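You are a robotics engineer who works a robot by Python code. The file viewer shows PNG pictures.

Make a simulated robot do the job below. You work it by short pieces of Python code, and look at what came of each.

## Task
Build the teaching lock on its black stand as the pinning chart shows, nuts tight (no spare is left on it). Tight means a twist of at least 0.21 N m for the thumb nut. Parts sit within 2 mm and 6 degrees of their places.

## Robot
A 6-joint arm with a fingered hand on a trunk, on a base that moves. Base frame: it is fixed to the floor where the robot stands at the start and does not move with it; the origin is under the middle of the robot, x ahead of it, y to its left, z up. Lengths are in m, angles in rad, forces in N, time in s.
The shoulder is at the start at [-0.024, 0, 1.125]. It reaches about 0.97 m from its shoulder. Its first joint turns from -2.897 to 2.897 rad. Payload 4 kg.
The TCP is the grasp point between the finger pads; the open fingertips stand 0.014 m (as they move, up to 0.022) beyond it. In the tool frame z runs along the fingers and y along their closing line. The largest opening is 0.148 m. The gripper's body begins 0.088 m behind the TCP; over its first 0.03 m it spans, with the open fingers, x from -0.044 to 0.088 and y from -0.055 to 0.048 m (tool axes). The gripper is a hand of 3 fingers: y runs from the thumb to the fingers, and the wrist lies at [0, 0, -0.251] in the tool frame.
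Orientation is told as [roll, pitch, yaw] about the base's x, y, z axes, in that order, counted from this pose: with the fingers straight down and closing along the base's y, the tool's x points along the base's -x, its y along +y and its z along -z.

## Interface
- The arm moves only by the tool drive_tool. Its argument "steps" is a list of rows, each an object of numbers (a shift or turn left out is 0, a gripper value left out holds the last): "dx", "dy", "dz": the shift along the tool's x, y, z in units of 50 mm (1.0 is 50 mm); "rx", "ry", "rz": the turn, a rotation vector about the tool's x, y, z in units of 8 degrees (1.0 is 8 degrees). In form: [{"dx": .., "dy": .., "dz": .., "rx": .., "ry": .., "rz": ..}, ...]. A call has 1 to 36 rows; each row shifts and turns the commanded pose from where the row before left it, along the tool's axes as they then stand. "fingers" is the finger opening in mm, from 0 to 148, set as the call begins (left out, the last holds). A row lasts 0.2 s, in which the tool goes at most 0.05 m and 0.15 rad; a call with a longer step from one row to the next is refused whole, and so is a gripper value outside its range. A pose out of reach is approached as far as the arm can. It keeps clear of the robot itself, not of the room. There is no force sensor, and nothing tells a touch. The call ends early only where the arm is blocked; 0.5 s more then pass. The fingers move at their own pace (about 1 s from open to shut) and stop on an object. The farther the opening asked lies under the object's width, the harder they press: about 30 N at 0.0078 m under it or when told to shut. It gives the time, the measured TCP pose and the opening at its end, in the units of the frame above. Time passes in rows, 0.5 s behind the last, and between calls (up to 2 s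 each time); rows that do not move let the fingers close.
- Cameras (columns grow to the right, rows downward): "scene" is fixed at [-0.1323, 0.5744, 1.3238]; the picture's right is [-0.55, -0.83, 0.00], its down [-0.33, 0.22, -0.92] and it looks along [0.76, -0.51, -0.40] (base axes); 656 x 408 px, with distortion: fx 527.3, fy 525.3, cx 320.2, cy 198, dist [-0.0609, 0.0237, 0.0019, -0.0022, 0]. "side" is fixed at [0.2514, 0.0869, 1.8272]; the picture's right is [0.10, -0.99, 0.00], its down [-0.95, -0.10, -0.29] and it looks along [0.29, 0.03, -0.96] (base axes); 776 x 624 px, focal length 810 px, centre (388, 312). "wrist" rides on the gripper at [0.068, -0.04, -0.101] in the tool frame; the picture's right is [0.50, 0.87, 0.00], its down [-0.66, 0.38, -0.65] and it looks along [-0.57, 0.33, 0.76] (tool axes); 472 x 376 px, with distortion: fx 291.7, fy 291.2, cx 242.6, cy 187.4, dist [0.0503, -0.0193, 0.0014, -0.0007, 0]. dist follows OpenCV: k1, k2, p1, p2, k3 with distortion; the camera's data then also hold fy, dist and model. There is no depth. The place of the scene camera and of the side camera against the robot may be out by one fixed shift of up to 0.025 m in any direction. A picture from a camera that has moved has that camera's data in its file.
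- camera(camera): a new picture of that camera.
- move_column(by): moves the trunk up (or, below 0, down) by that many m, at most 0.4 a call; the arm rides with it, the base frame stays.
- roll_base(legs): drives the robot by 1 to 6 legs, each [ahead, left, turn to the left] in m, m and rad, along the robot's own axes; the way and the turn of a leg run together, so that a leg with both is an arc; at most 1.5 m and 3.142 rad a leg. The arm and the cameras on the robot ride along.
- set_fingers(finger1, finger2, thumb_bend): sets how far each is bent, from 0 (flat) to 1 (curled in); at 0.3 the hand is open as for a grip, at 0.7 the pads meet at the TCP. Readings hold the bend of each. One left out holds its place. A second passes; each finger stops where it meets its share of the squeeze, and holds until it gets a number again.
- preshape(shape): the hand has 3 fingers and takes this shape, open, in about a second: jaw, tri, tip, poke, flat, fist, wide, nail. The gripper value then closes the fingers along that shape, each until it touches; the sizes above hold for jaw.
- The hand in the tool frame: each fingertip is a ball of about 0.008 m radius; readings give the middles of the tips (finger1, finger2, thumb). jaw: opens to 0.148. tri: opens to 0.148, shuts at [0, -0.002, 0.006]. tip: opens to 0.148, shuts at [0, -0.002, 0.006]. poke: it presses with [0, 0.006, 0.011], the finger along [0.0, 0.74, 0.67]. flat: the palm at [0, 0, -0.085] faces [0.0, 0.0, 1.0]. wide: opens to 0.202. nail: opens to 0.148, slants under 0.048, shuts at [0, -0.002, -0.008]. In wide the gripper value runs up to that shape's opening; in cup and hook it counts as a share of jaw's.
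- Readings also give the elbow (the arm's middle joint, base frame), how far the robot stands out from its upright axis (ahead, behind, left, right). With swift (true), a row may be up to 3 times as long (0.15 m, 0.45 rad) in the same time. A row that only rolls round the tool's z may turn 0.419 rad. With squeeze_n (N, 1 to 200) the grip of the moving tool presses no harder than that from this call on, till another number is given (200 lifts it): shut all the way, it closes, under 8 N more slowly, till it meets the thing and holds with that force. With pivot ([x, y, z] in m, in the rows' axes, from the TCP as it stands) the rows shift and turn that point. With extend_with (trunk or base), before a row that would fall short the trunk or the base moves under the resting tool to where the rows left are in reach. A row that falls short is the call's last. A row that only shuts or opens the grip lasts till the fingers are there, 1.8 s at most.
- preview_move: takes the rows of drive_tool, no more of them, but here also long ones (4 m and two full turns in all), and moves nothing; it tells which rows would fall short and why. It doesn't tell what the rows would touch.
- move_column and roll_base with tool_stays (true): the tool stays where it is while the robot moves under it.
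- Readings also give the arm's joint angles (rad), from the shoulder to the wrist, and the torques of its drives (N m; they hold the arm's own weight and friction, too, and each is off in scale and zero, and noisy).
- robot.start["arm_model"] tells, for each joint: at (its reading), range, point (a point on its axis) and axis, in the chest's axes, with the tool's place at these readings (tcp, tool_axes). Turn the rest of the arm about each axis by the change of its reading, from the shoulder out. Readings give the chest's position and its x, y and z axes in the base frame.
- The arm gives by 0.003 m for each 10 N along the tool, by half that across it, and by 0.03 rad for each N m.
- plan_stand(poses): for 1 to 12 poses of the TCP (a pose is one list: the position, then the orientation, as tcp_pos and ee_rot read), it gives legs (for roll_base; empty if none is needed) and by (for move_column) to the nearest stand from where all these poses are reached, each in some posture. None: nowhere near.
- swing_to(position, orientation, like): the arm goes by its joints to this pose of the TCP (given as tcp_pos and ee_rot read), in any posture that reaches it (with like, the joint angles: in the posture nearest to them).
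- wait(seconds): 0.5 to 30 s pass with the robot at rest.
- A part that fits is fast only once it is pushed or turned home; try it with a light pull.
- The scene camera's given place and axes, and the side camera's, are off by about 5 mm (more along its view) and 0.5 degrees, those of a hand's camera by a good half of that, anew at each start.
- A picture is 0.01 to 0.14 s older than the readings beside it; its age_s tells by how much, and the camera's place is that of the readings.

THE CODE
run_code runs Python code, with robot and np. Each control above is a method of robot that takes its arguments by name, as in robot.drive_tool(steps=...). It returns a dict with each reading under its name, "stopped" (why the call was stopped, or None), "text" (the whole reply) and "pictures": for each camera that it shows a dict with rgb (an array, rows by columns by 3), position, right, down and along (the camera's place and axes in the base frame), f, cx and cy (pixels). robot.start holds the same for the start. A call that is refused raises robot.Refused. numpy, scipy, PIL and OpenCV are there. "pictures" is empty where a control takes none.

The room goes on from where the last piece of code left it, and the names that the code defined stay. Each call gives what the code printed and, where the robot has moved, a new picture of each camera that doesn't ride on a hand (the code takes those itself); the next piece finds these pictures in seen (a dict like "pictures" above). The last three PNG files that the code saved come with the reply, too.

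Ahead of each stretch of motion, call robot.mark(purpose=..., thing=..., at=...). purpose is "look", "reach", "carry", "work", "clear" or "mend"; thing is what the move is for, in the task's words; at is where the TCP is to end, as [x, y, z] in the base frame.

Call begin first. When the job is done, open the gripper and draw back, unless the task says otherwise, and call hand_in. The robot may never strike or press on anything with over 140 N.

Request:
begin()

```text
The code runs in /workdir/runs/start0.
clock: 0.0
tcp_pos: [0.346, 0.0149, 1.1658]
ee_rot: [0.0, -0.001, -0.001]
opening: 0.1482
shape: jaw
bend: [0.3, 0.3, 0.3]
fingertips: [[0.0712, 0.0415, 0.006], [-0.0711, 0.0409, 0.0056], [-0.0007, -0.0822, 0.0067]]
joint angles: [-0.045, -0.148, 0.0, 1.937, -0.007, 1.218, -1.524]
joint torques: [-0.22, -8.64, -0.11, -7.1, -0.1, 0.03, 0.01]
elbow: [0.009, -0.0012, 1.5019]
trunk travel left (down, up): [-0.275, 0.042]
robot x, y, heading: [0.0006, -0.0027, 0.002]
stands out: [0.428, 0.278, 0.332, 0.26]
chest position: [-0.0543, 0.0001, 1.1298]
chest axes: [[0.9912, 0.0, -0.1322], [0.0, 1.0, 0.0], [0.1322, 0.0, 0.9912]]
at 0 s; pictures: scene, side
```

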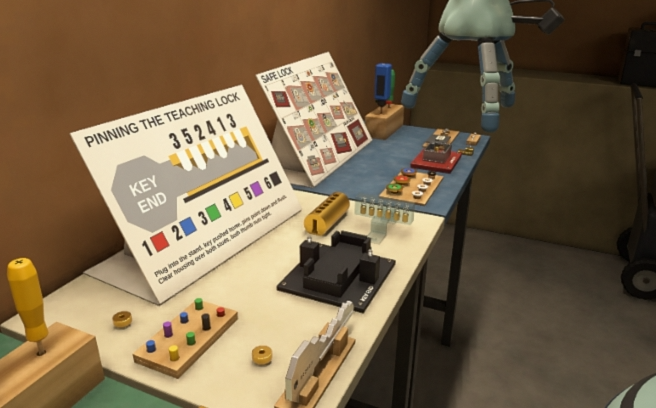

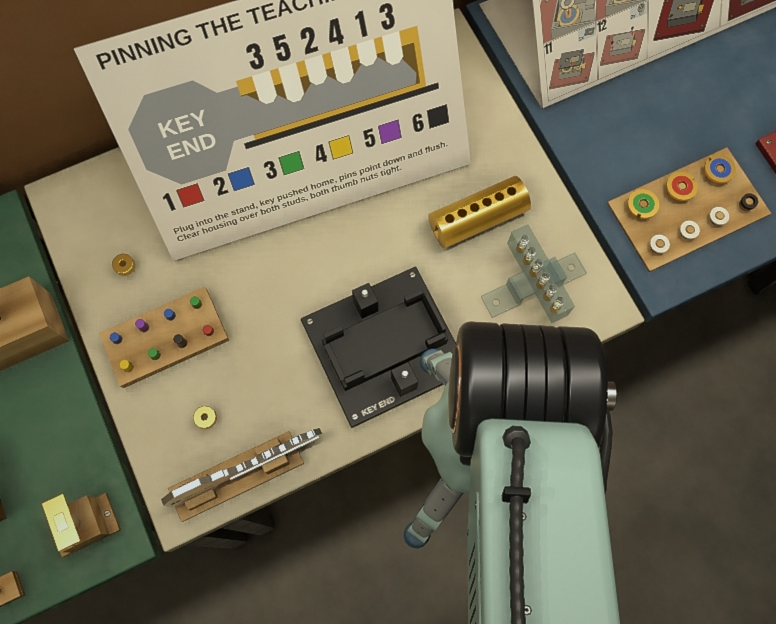

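```python
import numpy as np, cv2, json
from PIL import Image
print(robot.start.keys())
for k,v in robot.start.items():
    if k!='pictures': print(k, v)
for k,v in robot.start['pictures'].items():
    print(k,{a:b for a,b in v.items() if a!='rgb'})
w=robot.camera(camera='wrist')
print(w['text'])
for k,v in w['pictures'].items():
    print(k,{a:b for a,b in v.items() if a!='rgb'})
Image.fromarray(w['pictures']['wrist']['rgb']).resize((944,752),Image.LANCZOS).save('w0.png')
s=robot.start['pictures']['side']['rgb']
Image.fromarray(s).crop((80,150,640,560)).resize((1680,1230),Image.LANCZOS).save('s0.png')
s=robot.start['pictures']['scene']['rgb']
Image.fromarray(s).crop((60,60,480,408)).resize((1680,1392),Image.LANCZOS).save('c0.png')
```

```text
dict_keys(['stopped', 'text', 'clock', 'tcp_pos', 'ee_rot', 'opening', 'shape', 'bend', 'fingertips', 'joint angles', 'joint torques', 'elbow', 'trunk travel left (down, up)', 'robot x, y, heading', 'stands out', 'chest position', 'chest axes', 'pictures', 'arm_model'])
stopped None
text clock: 0.0
tcp_pos: [0.346, 0.0149, 1.1658]
ee_rot: [0.0, -0.001, -0.001]
opening: 0.1482
shape: jaw
bend: [0.3, 0.3, 0.3]
fingertips: [[0.0712, 0.0415, 0.006], [-0.0711, 0.0409, 0.0056], [-0.0007, -0.0822, 0.0067]]
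joint angles: [-0.045, -0.148, 0.0, 1.937, -0.007, 1.218, -1.524]
joint torques: [-0.22, -8.64, -0.11, -7.1, -0.1, 0.03, 0.01]
elbow: [0.009, -0.0012, 1.5019]
trunk travel left (down, up): [-0.275, 0.042]
robot x, y, heading: [0.0006, -0.0027, 0.002]
stands out: [0.428, 0.278, 0.332, 0.26]
chest position: [-0.0543, 0.0001, 1.1298]
chest axes: [[0.9912, 0.0, -0.1322], [0.0, 1.0, 0.0], [0.1322, 0.0, 0.9912]]
clock 0.0
tcp_pos [0.346, 0.0149, 1.1658]
ee_rot [0.0, -0.001, -0.001]
opening 0.1482
shape jaw
bend [0.3, 0.3, 0.3]
fingertips [[0.0712, 0.0415, 0.006], [-0.0711, 0.0409, 0.0056], [-0.0007, -0.0822, 0.0067]]
joint angles [-0.045, -0.148, 0.0, 1.937, -0.007, 1.218, -1.524]
joint torques [-0.22, -8.64, -0.11, -7.1, -0.1, 0.03, 0.01]
elbow [0.009, -0.0012, 1.5019]
trunk travel left (down, up) [-0.275, 0.042]
robot x, y, heading [0.0006, -0.0027, 0.002]
stands out [0.428, 0.278, 0.332, 0.26]
chest position [-0.0543, 0.0001, 1.1298]
chest axes [[0.9912, 0.0, -0.1322], [0.0, 1.0, 0.0], [0.1322, 0.0, 0.9912]]
arm_model {'at': [-0.04555, -0.14748, 0.0, 1.93749, -0.00646, 1.21894, -1.5235], 'range': [[-2.86234, 2.86234], [-1.46608, 2.05949], [0.0, 0.0], [0.03491, 2.56563], [-2.86234, 2.86234], [-2.00713, 2.00713], [-3.00197, 3.00197]], 'point': [[0.03, 0.0, -0.1675], [0.03, 0.0, 0.0], [0.0135, -0.0007, 0.1111], [0.0126, -0.0008, 0.3759], [0.1287, 0.0045, 0.389], [0.3578, 0.015, 0.3379], [0.3671, 0.015, 0.2685]], 'axis': [[0.0, 0.0, -1.0], [-0.0456, 0.999, 0.0], [0.0, 0.0, 0.0], [-0.0456, 0.999, 0.0], [0.9751, 0.0445, -0.2174], [-0.047, 0.9989, -0.0063], [0.1325, 0.0, -0.9912]], 'slides': [False, False, False, False, False, False, False], 'tcp': [0.3911, 0.015, 0.0894], 'tool_axes': [[-0.9912, -0.0001, -0.1325], [-0.0001, 1.0, 0.0], [0.1325, 0.0, -0.9912]]}
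scene {'position': array([-0.1323,  0.5744,  1.3238]), 'right': array([-0.5513, -0.8343,  0.    ]), 'down': array([-0.334 ,  0.2207, -0.9164]), 'along': array([ 0.7645, -0.5052, -0.4004]), 'f': 527.3, 'cx': 320.2, 'cy': 198.0, 'fy': 525.3, 'dist': array([-0.0609,  0.0237,  0.0019, -0.0022,  0.    ]), 'model': 'radial', 'age_s': 0.093}
wrist {'position': array([ 0.2755, -0.0261,  1.2673]), 'right': array([-4.994e-01,  8.663e-01, -2.000e-04]), 'down': array([0.6549, 0.3778, 0.6546]), 'along': array([ 0.5671,  0.3268, -0.756 ]), 'f': 291.7, 'cx': 242.6, 'cy': 187.4, 'fy': 291.2, 'dist': array([ 0.0503, -0.0193,  0.0014, -0.0007,  0.    ]), 'model': 'radial', 'age_s': 0.043}
side {'position': array([0.2514, 0.0869, 1.8272]), 'right': array([ 0.1019, -0.9948,  0.    ]), 'down': array([-0.9524, -0.0976, -0.2888]), 'along': array([ 0.2873,  0.0294, -0.9574]), 'f': 810.4, 'cx': 388.0, 'cy': 312.0, 'age_s': 0.055}
taken
wrist {'position': array([ 0.2755, -0.0261,  1.2673]), 'right': array([-4.994e-01,  8.663e-01, -2.000e-04]), 'down': array([0.6549, 0.3778, 0.6546]), 'along': array([ 0.5671,  0.3268, -0.756 ]), 'f': 291.7, 'cx': 242.6, 'cy': 187.4, 'fy': 291.2, 'dist': array([ 0.0503, -0.0193,  0.0014, -0.0007,  0.    ]), 'model': 'radial', 'age_s': 0.043}
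at 0 s; pictures: w0.png, s0.png, c0.png
```

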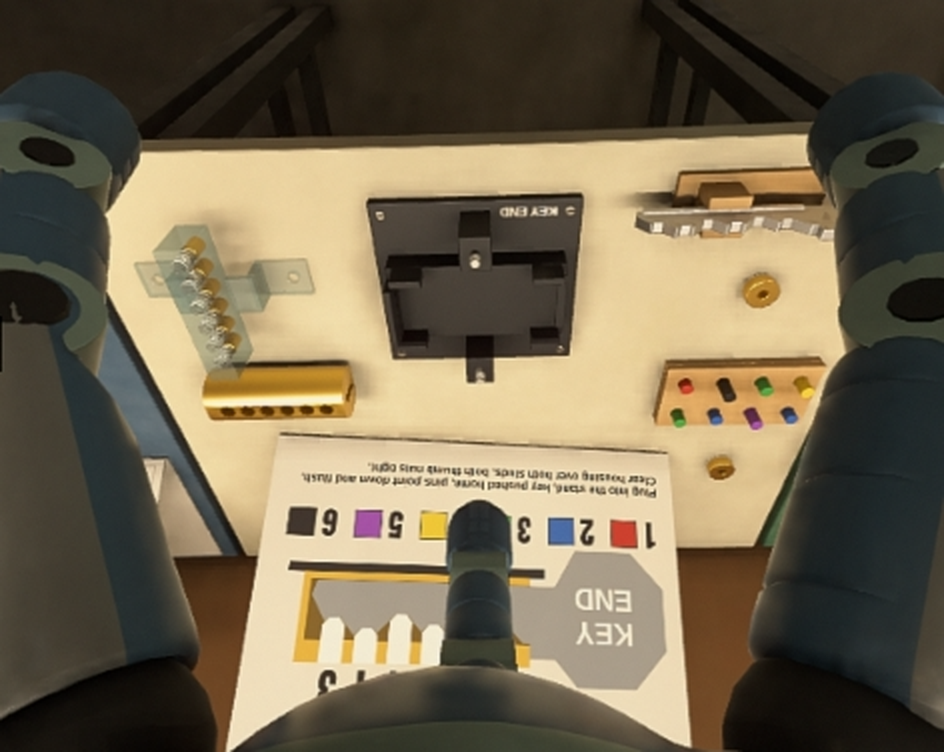

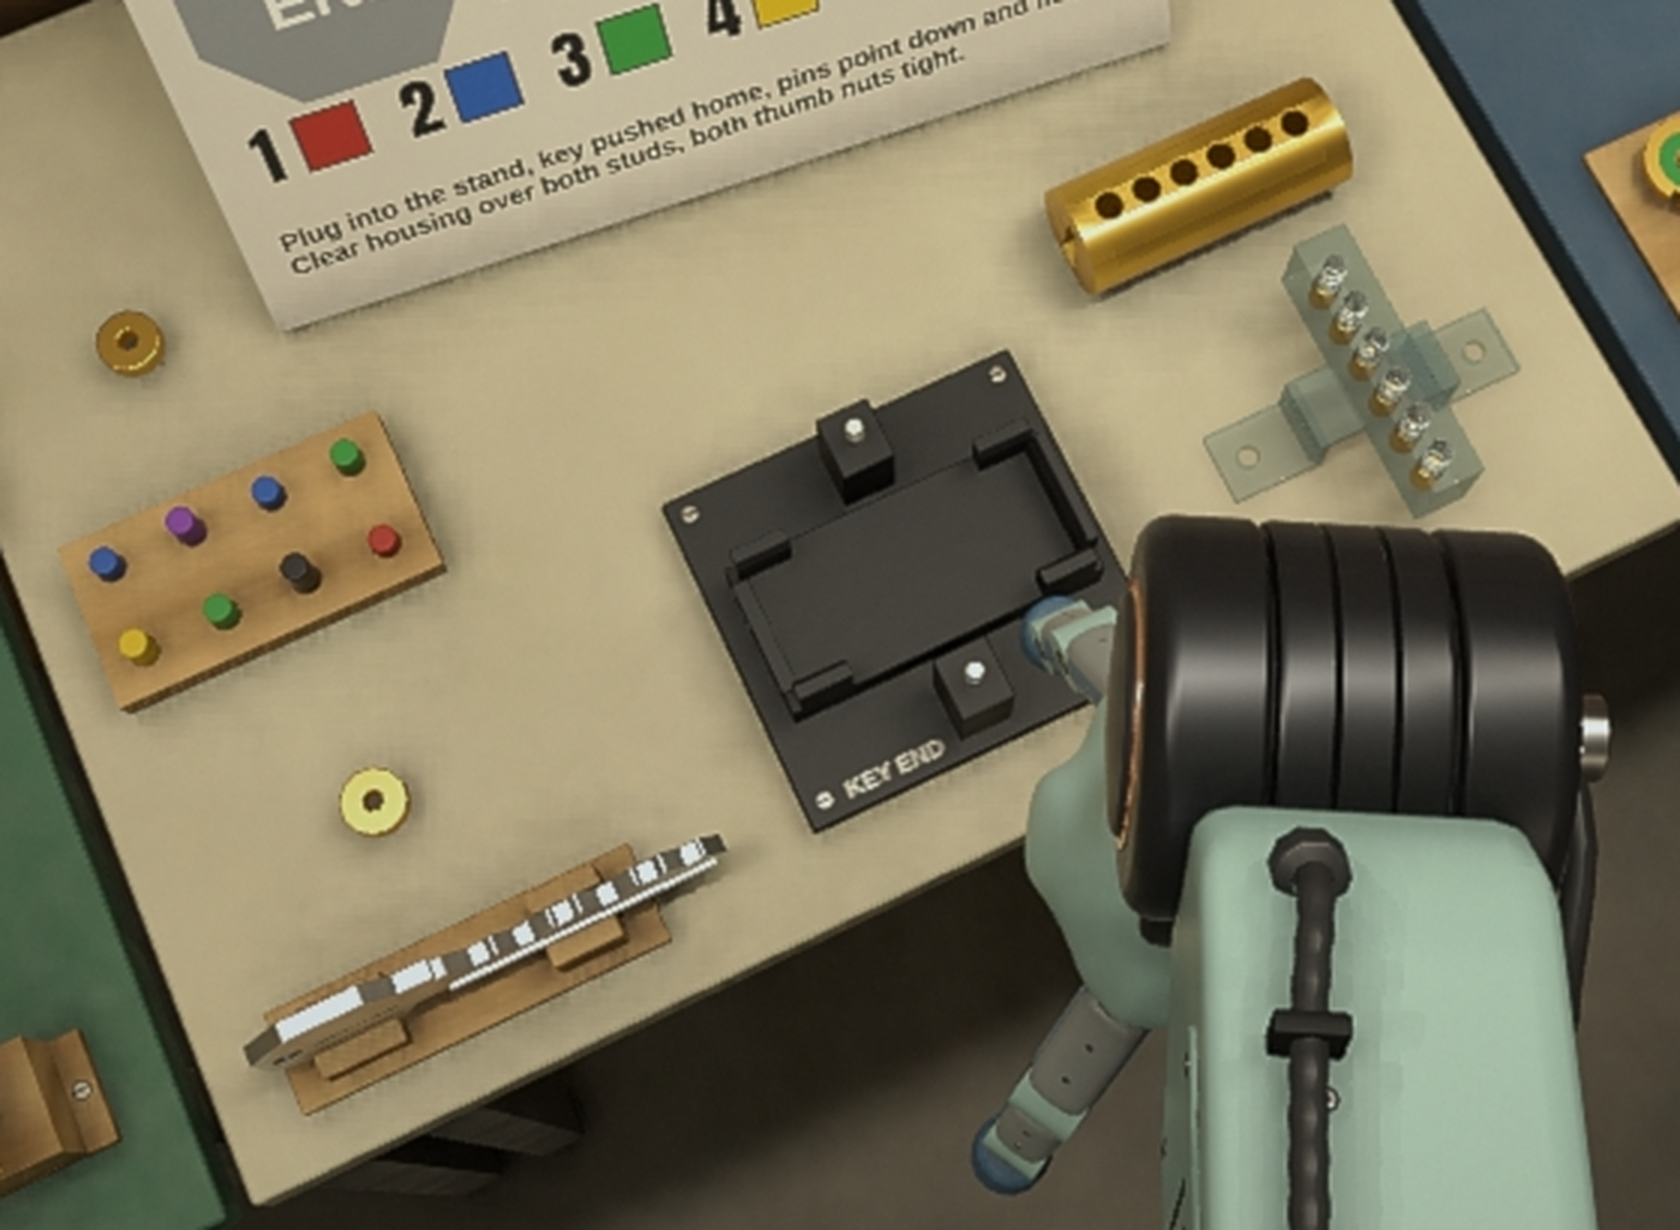

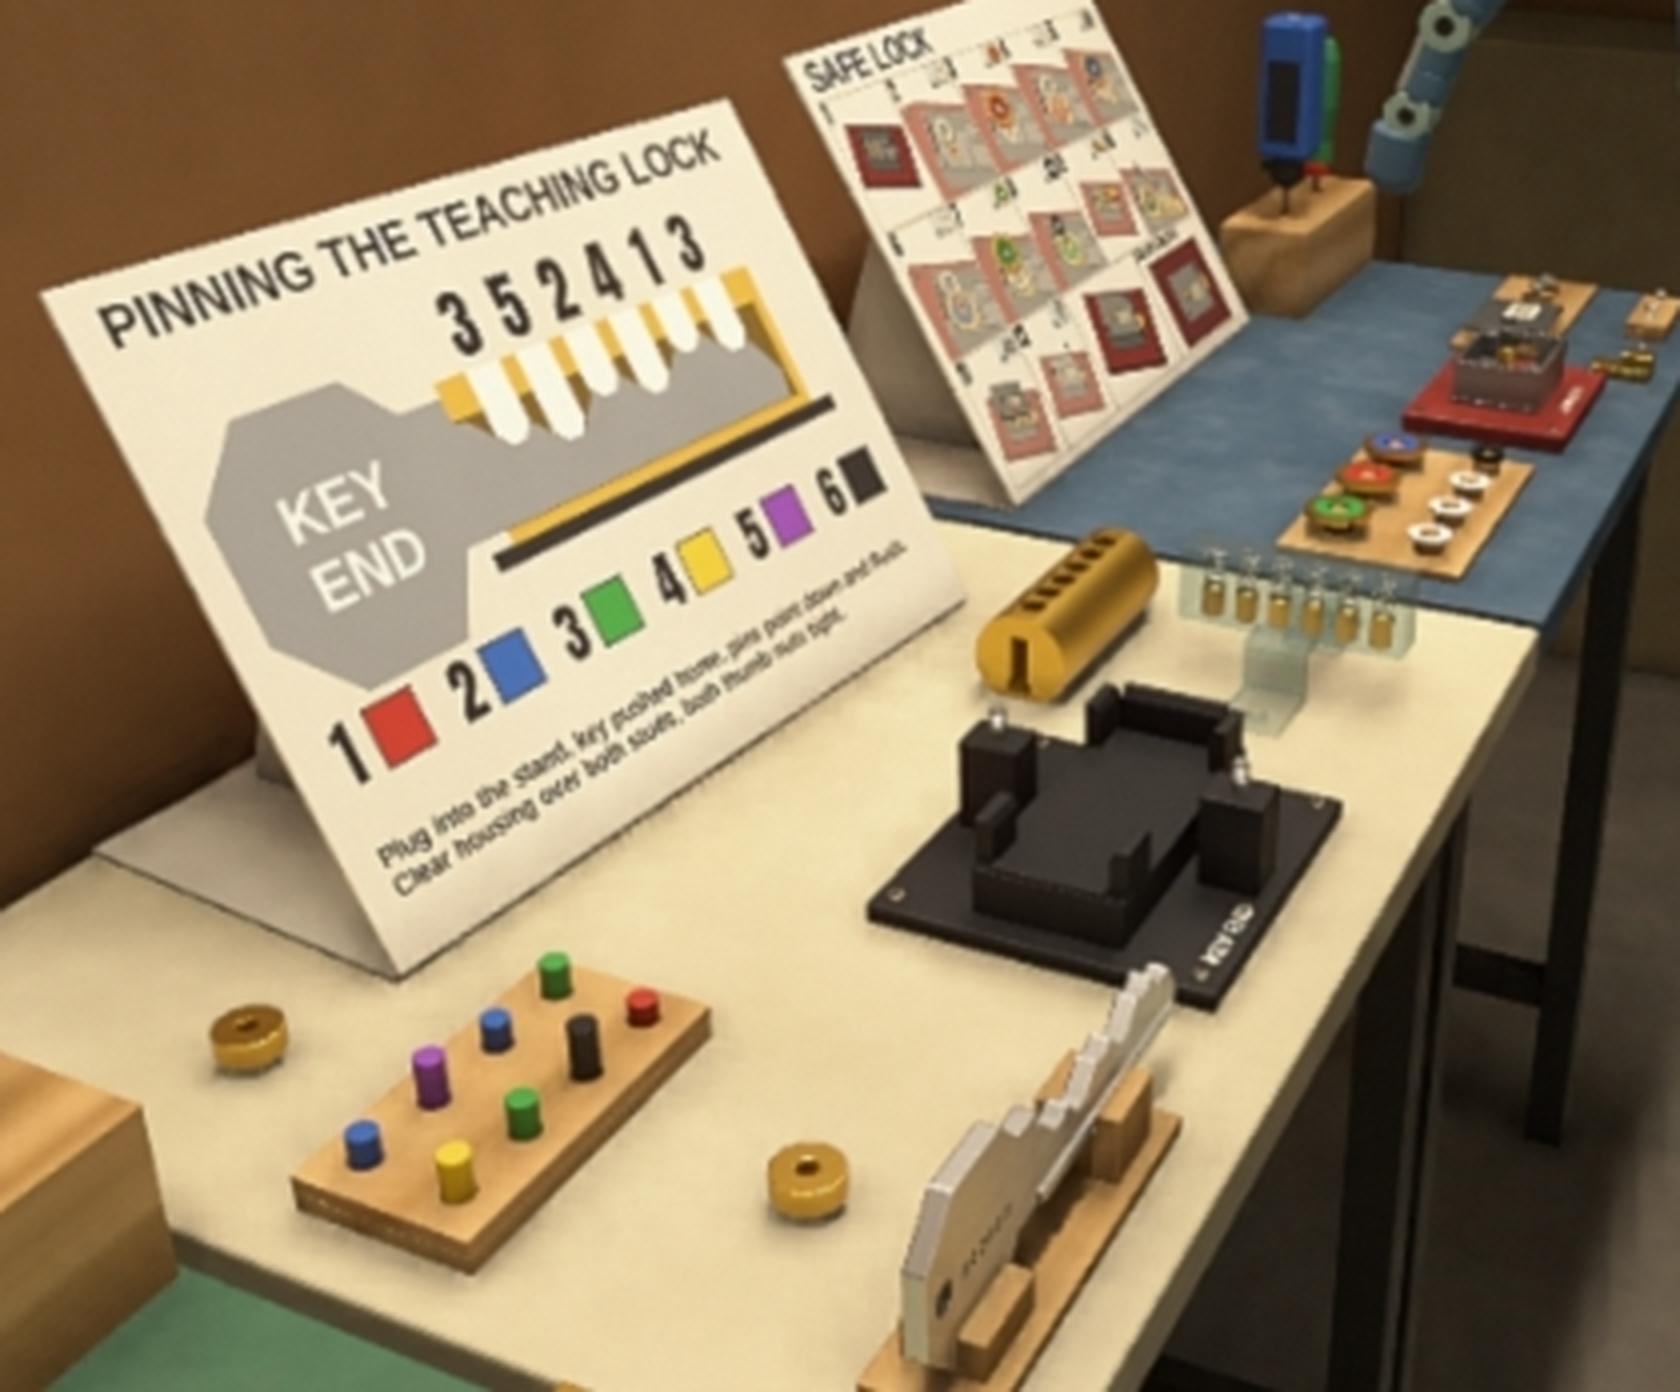

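```python
P0={k:v for k,v in robot.start['pictures'].items()}
def zoom(pic,box,sc,name,grid=10,gamma=1.0,pts=None):
    rgb=pic['rgb'] if isinstance(pic,dict) else pic
    x0,y0,x1,y1=[int(b) for b in box]
    x0=max(x0,0);y0=max(y0,0);x1=min(x1,rgb.shape[1]);y1=min(y1,rgb.shape[0])
    c=rgb[y0:y1,x0:x1].astype(np.float32)/255
    c=np.clip(c**gamma*255,0,255).astype(np.uint8)
    im=cv2.resize(c,None,fx=sc,fy=sc,interpolation=cv2.INTER_CUBIC)
    im=np.ascontiguousarray(im)
    if grid:
        for x in range((x0//grid+1)*grid,x1,grid):
            X=int((x-x0+0.5)*sc); cv2.line(im,(X,0),(X,8),(0,255,255),1); cv2.putText(im,str(x),(X-12,22),cv2.FONT_HERSHEY_SIMPLEX,0.4,(0,255,255),1)
            for y in range((y0//grid+1)*grid,y1,grid):
                Y=int((y-y0+0.5)*sc); cv2.circle(im,(X,Y),1,(0,255,255),-1)
        for y in range((y0//grid+1)*grid,y1,grid):
            Y=int((y-y0+0.5)*sc); cv2.line(im,(0,Y),(8,Y),(0,255,255),1); cv2.putText(im,str(y),(10,Y+4),cv2.FONT_HERSHEY_SIMPLEX,0.4,(0,255,255),1)
    if pts is not None:
        for p in pts:
            cv2.drawMarker(im,(int((p[0]-x0+0.5)*sc),int((p[1]-y0+0.5)*sc)),(255,0,255),cv2.MARKER_CROSS,9,1)
    if name: Image.fromarray(im).save(name)
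    return im
zoom(P0['side'],(290,250,470,440),7,'a.png',gamma=0.55)
zoom(P0['scene'],(265,180,425,325),9,'b.png',gamma=0.55)
zoom(P0['wrist'],(170,85,310,205),10,'c.png',gamma=0.55)
```

```text
at 0 s; pictures: a.png, b.png, c.png
```

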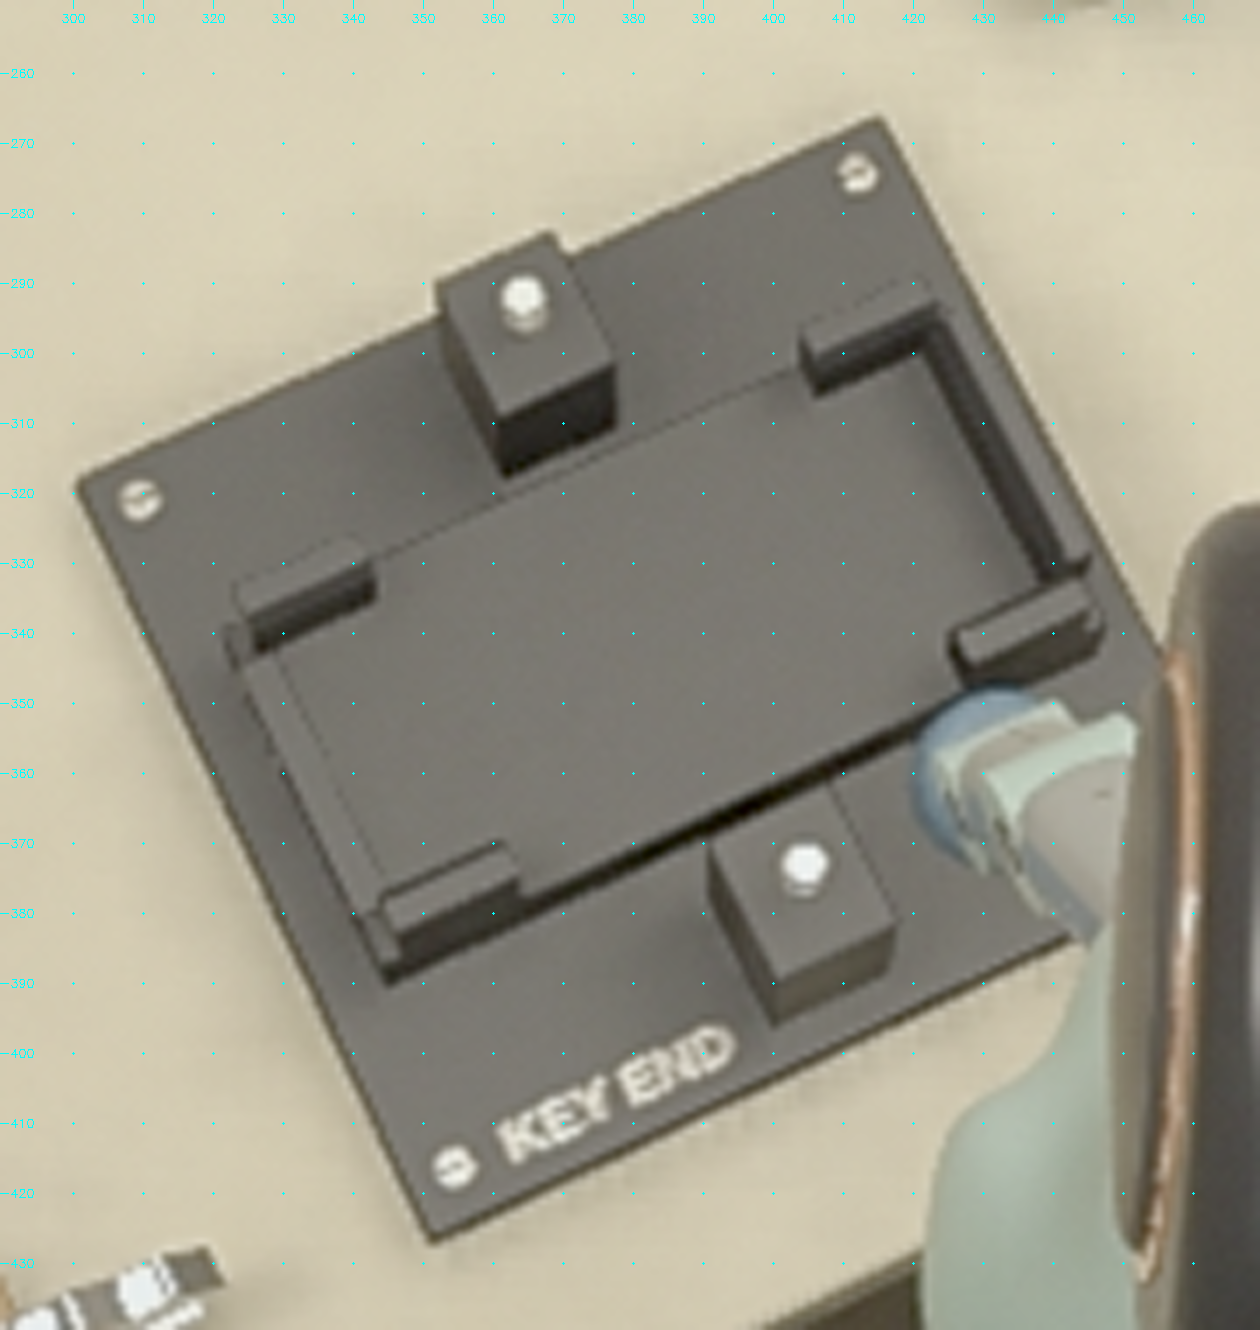

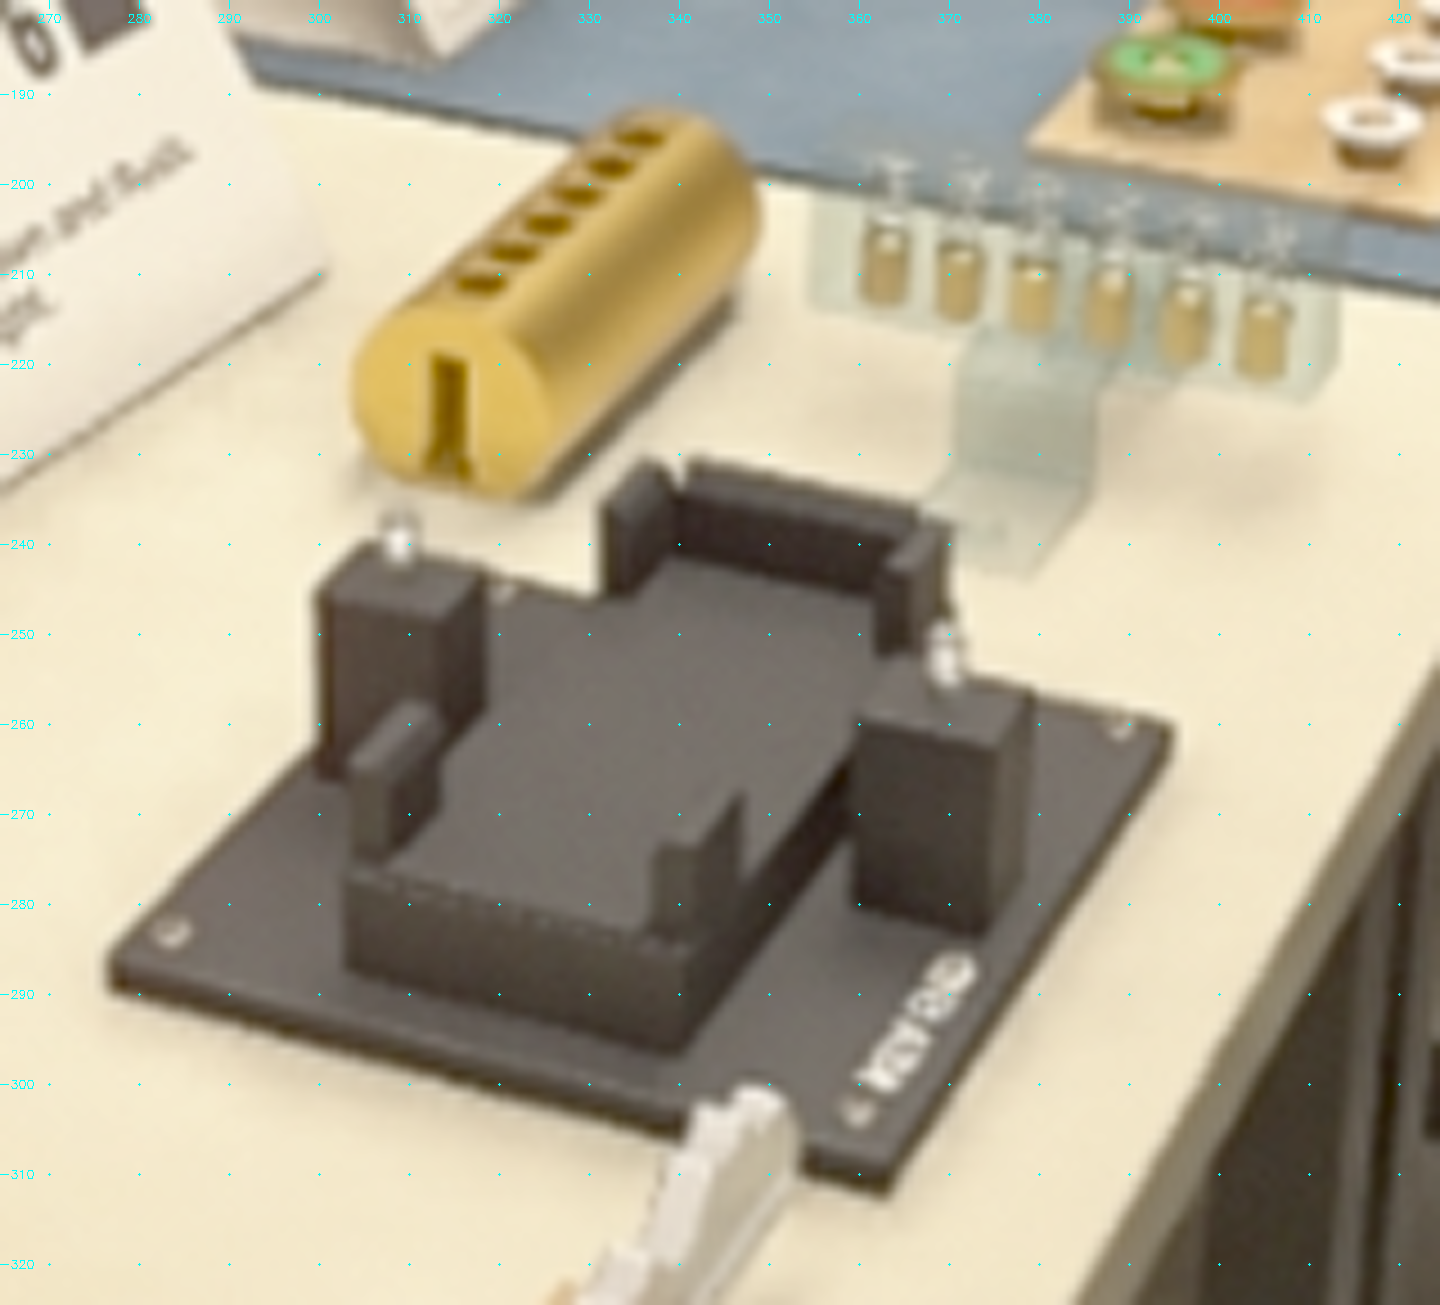

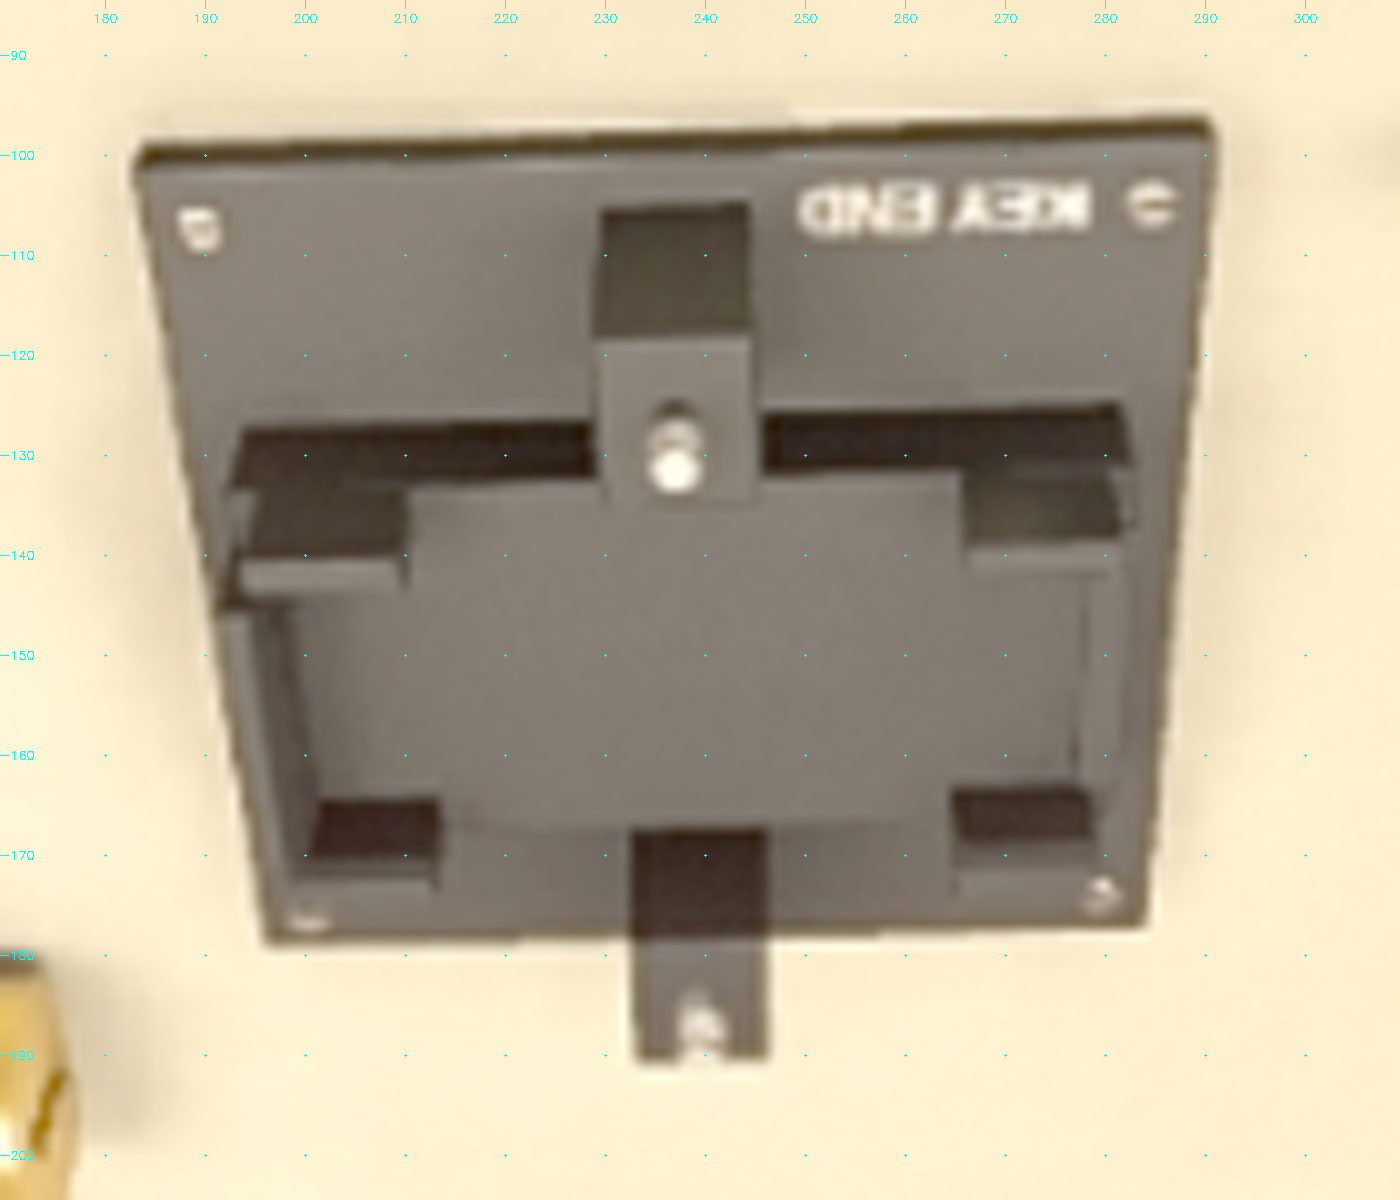

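```python
def snap(cam,n=4):
    ims=[];p=None
    for i in range(n):
        r=robot.camera(camera=cam); p=dict(r['pictures'][cam]); ims.append(p['rgb'].astype(np.float32))
    p['rgb']=np.clip(np.mean(ims,0)+0.5,0,255).astype(np.uint8)
    p['sd']=float(np.std(ims,0).mean())
    p['cam']=cam
    return p
A0={c:snap(c,6) for c in ['side','scene','wrist']}
for c in A0: print(c,A0[c]['sd'],A0[c]['position'])
zoom(A0['side'],(90,240,250,440),7,'a.png',gamma=0.8)
zoom(A0['scene'],(100,285,290,390),8,'b.png',gamma=0.8)
zoom(A0['wrist'],(305,70,430,250),8,'c.png',gamma=0.8)
```

```text
side 0.6627649068832397 [0.2514 0.0869 1.8272]
scene 0.663257360458374 [-0.1323  0.5744  1.3238]
wrist 4.705936908721924 [ 0.2755 -0.0261  1.2673]
at 0 s; pictures: a.png, b.png, c.png
```

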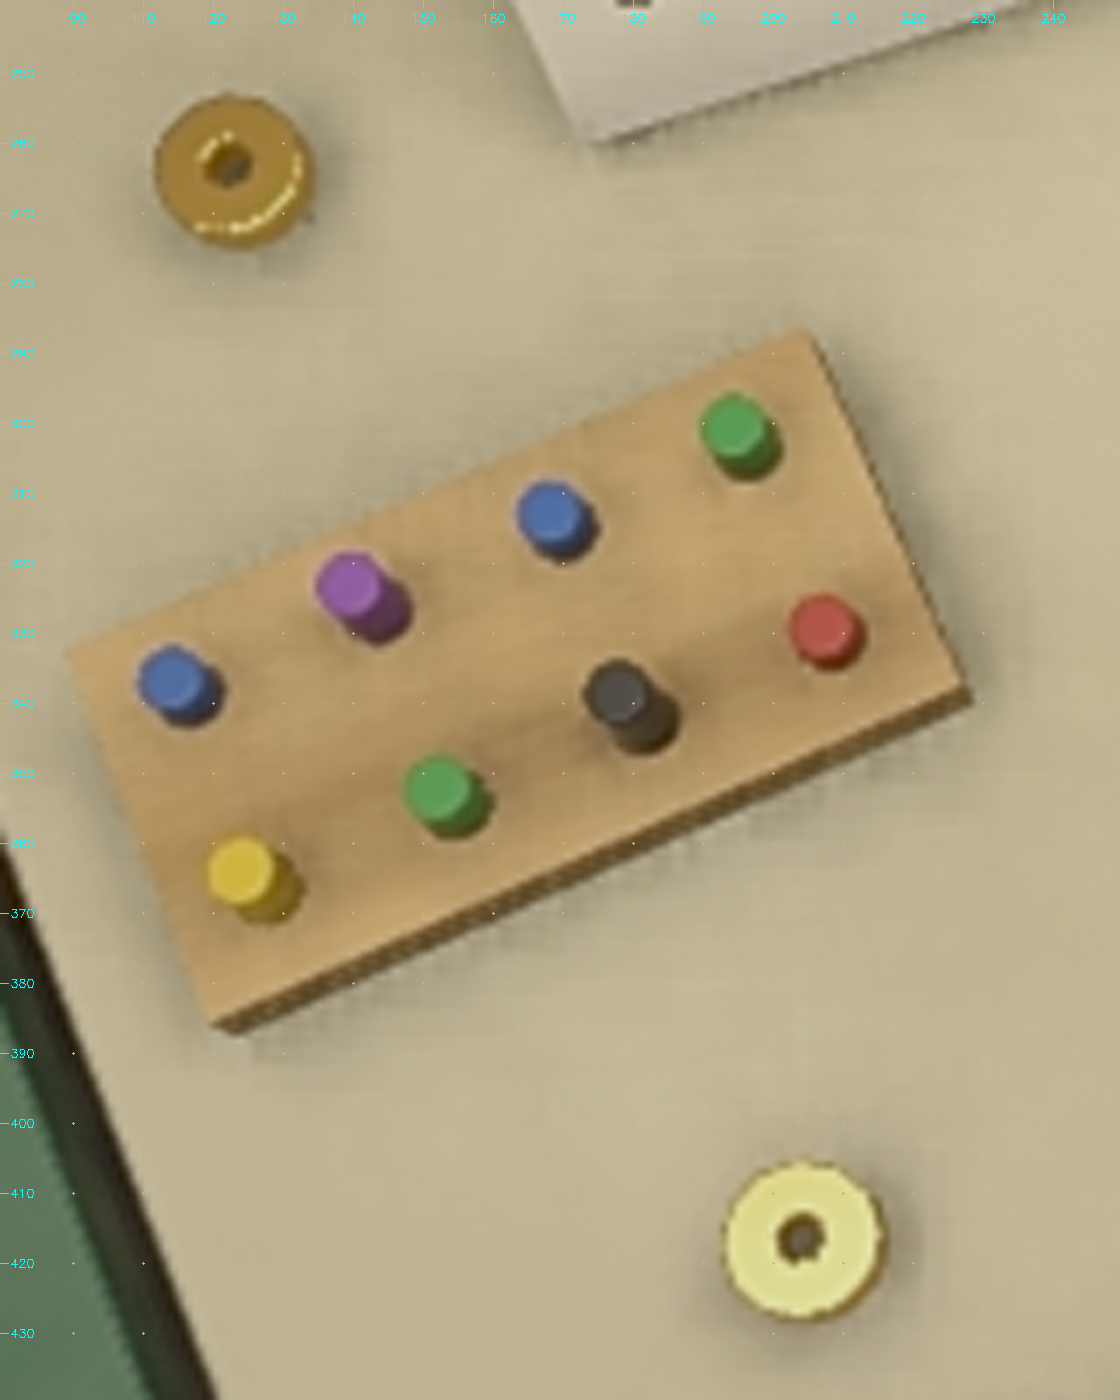

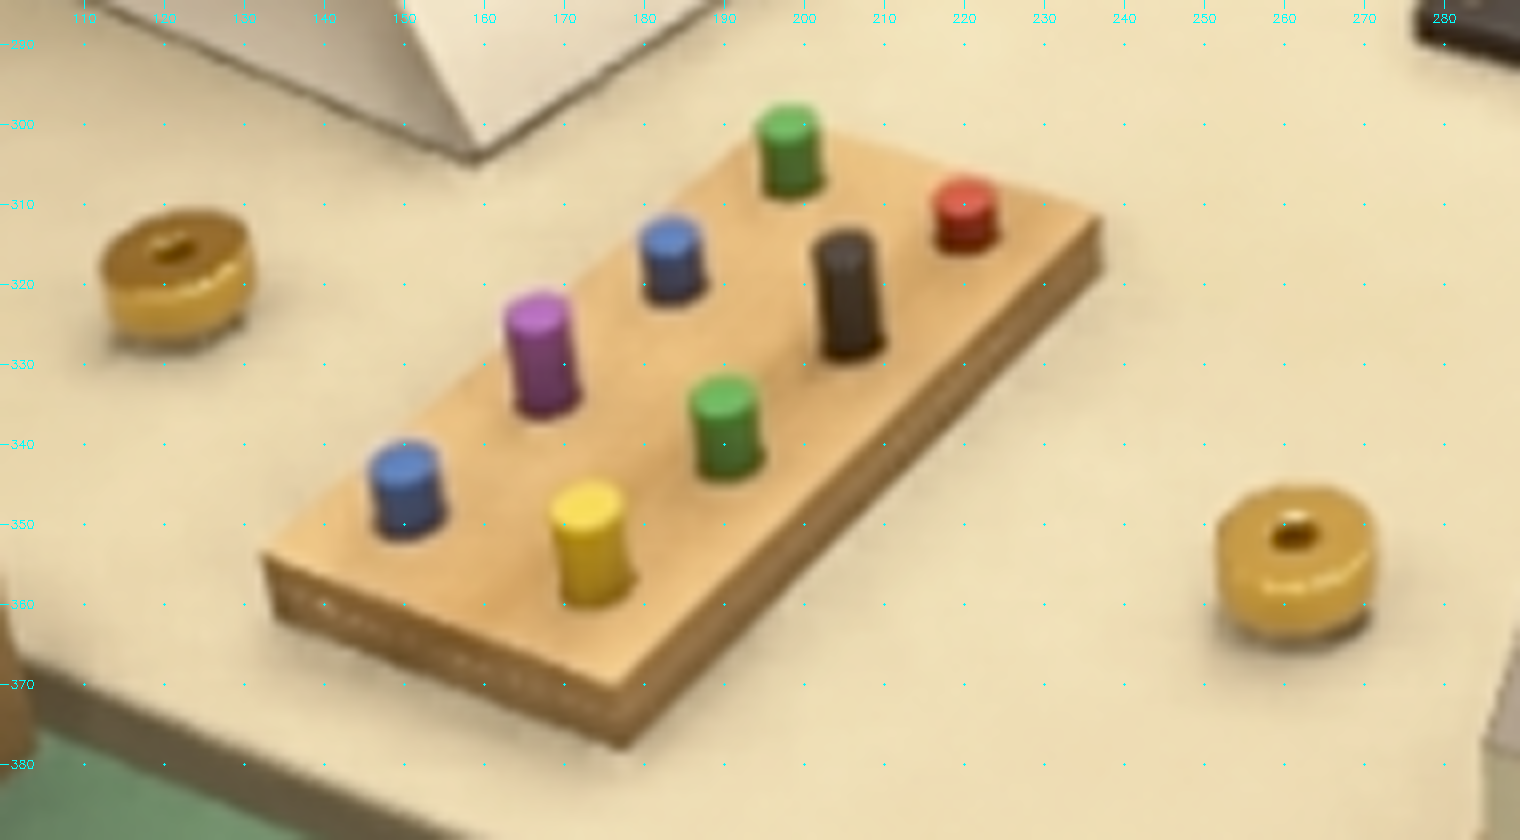

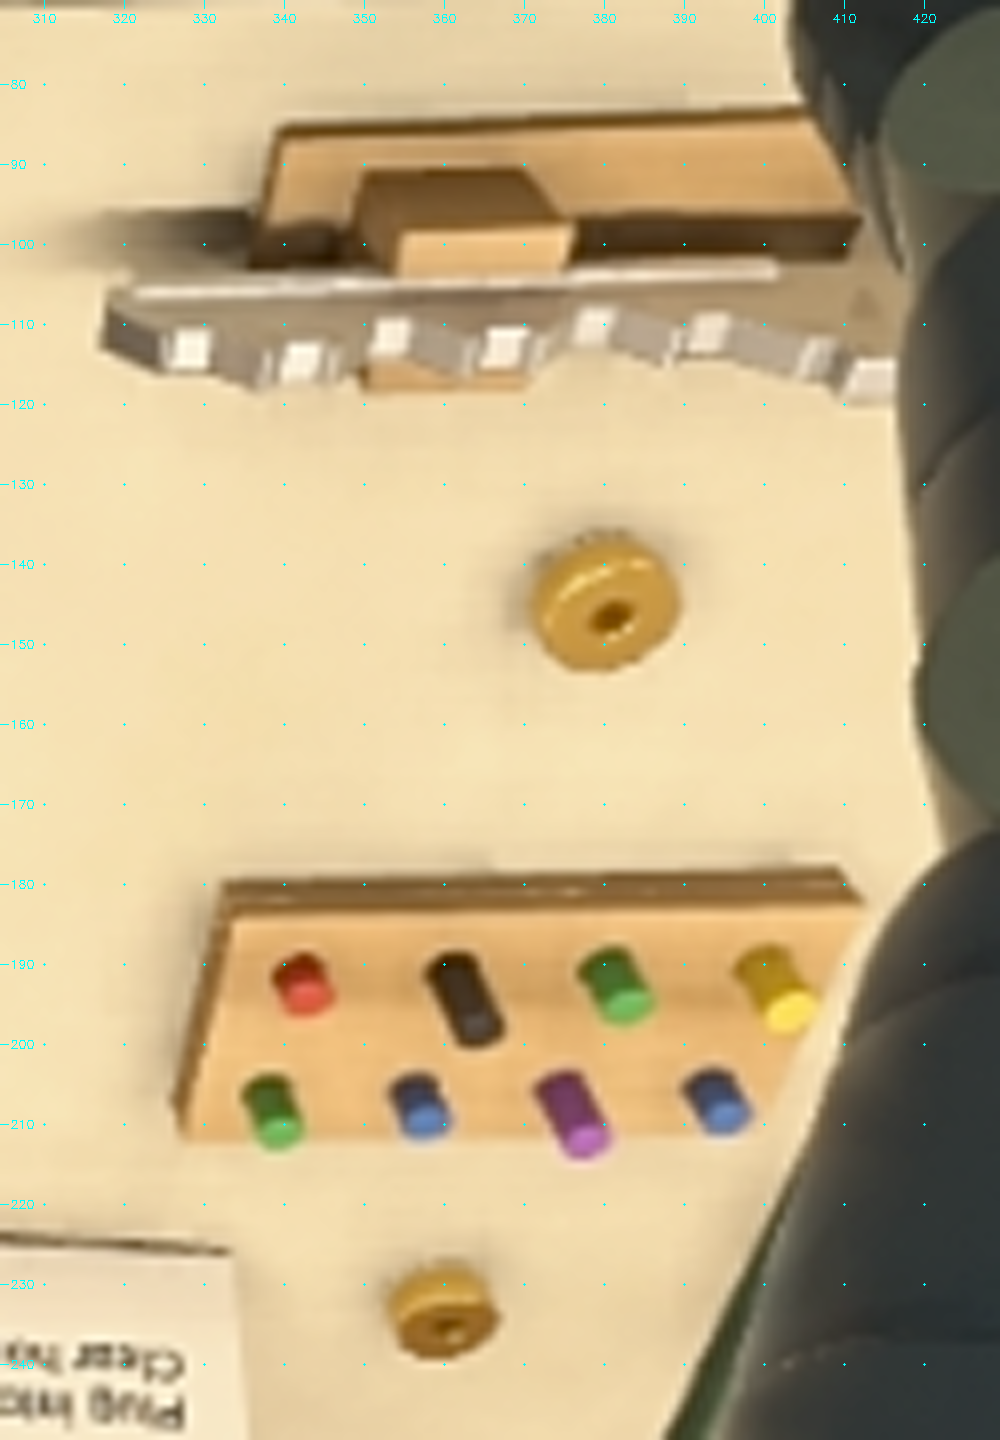

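```python
zoom(A0['side'],(420,165,600,335),8,'a.png',gamma=0.9)
zoom(A0['wrist'],(55,100,190,220),10,'b.png',gamma=1.2)
a=zoom(A0['side'],(150,415,335,530),7,None,gamma=0.9)
b=zoom(A0['scene'],(260,290,370,408),7,None,gamma=0.9)
im=np.zeros((max(a.shape[0],b.shape[0]),a.shape[1]+b.shape[1],3),np.uint8); im[:a.shape[0],:a.shape[1]]=a; im[:b.shape[0],a.shape[1]:]=b
Image.fromarray(im).save('c.png')
```

```text
at 0 s; pictures: a.png, b.png
```

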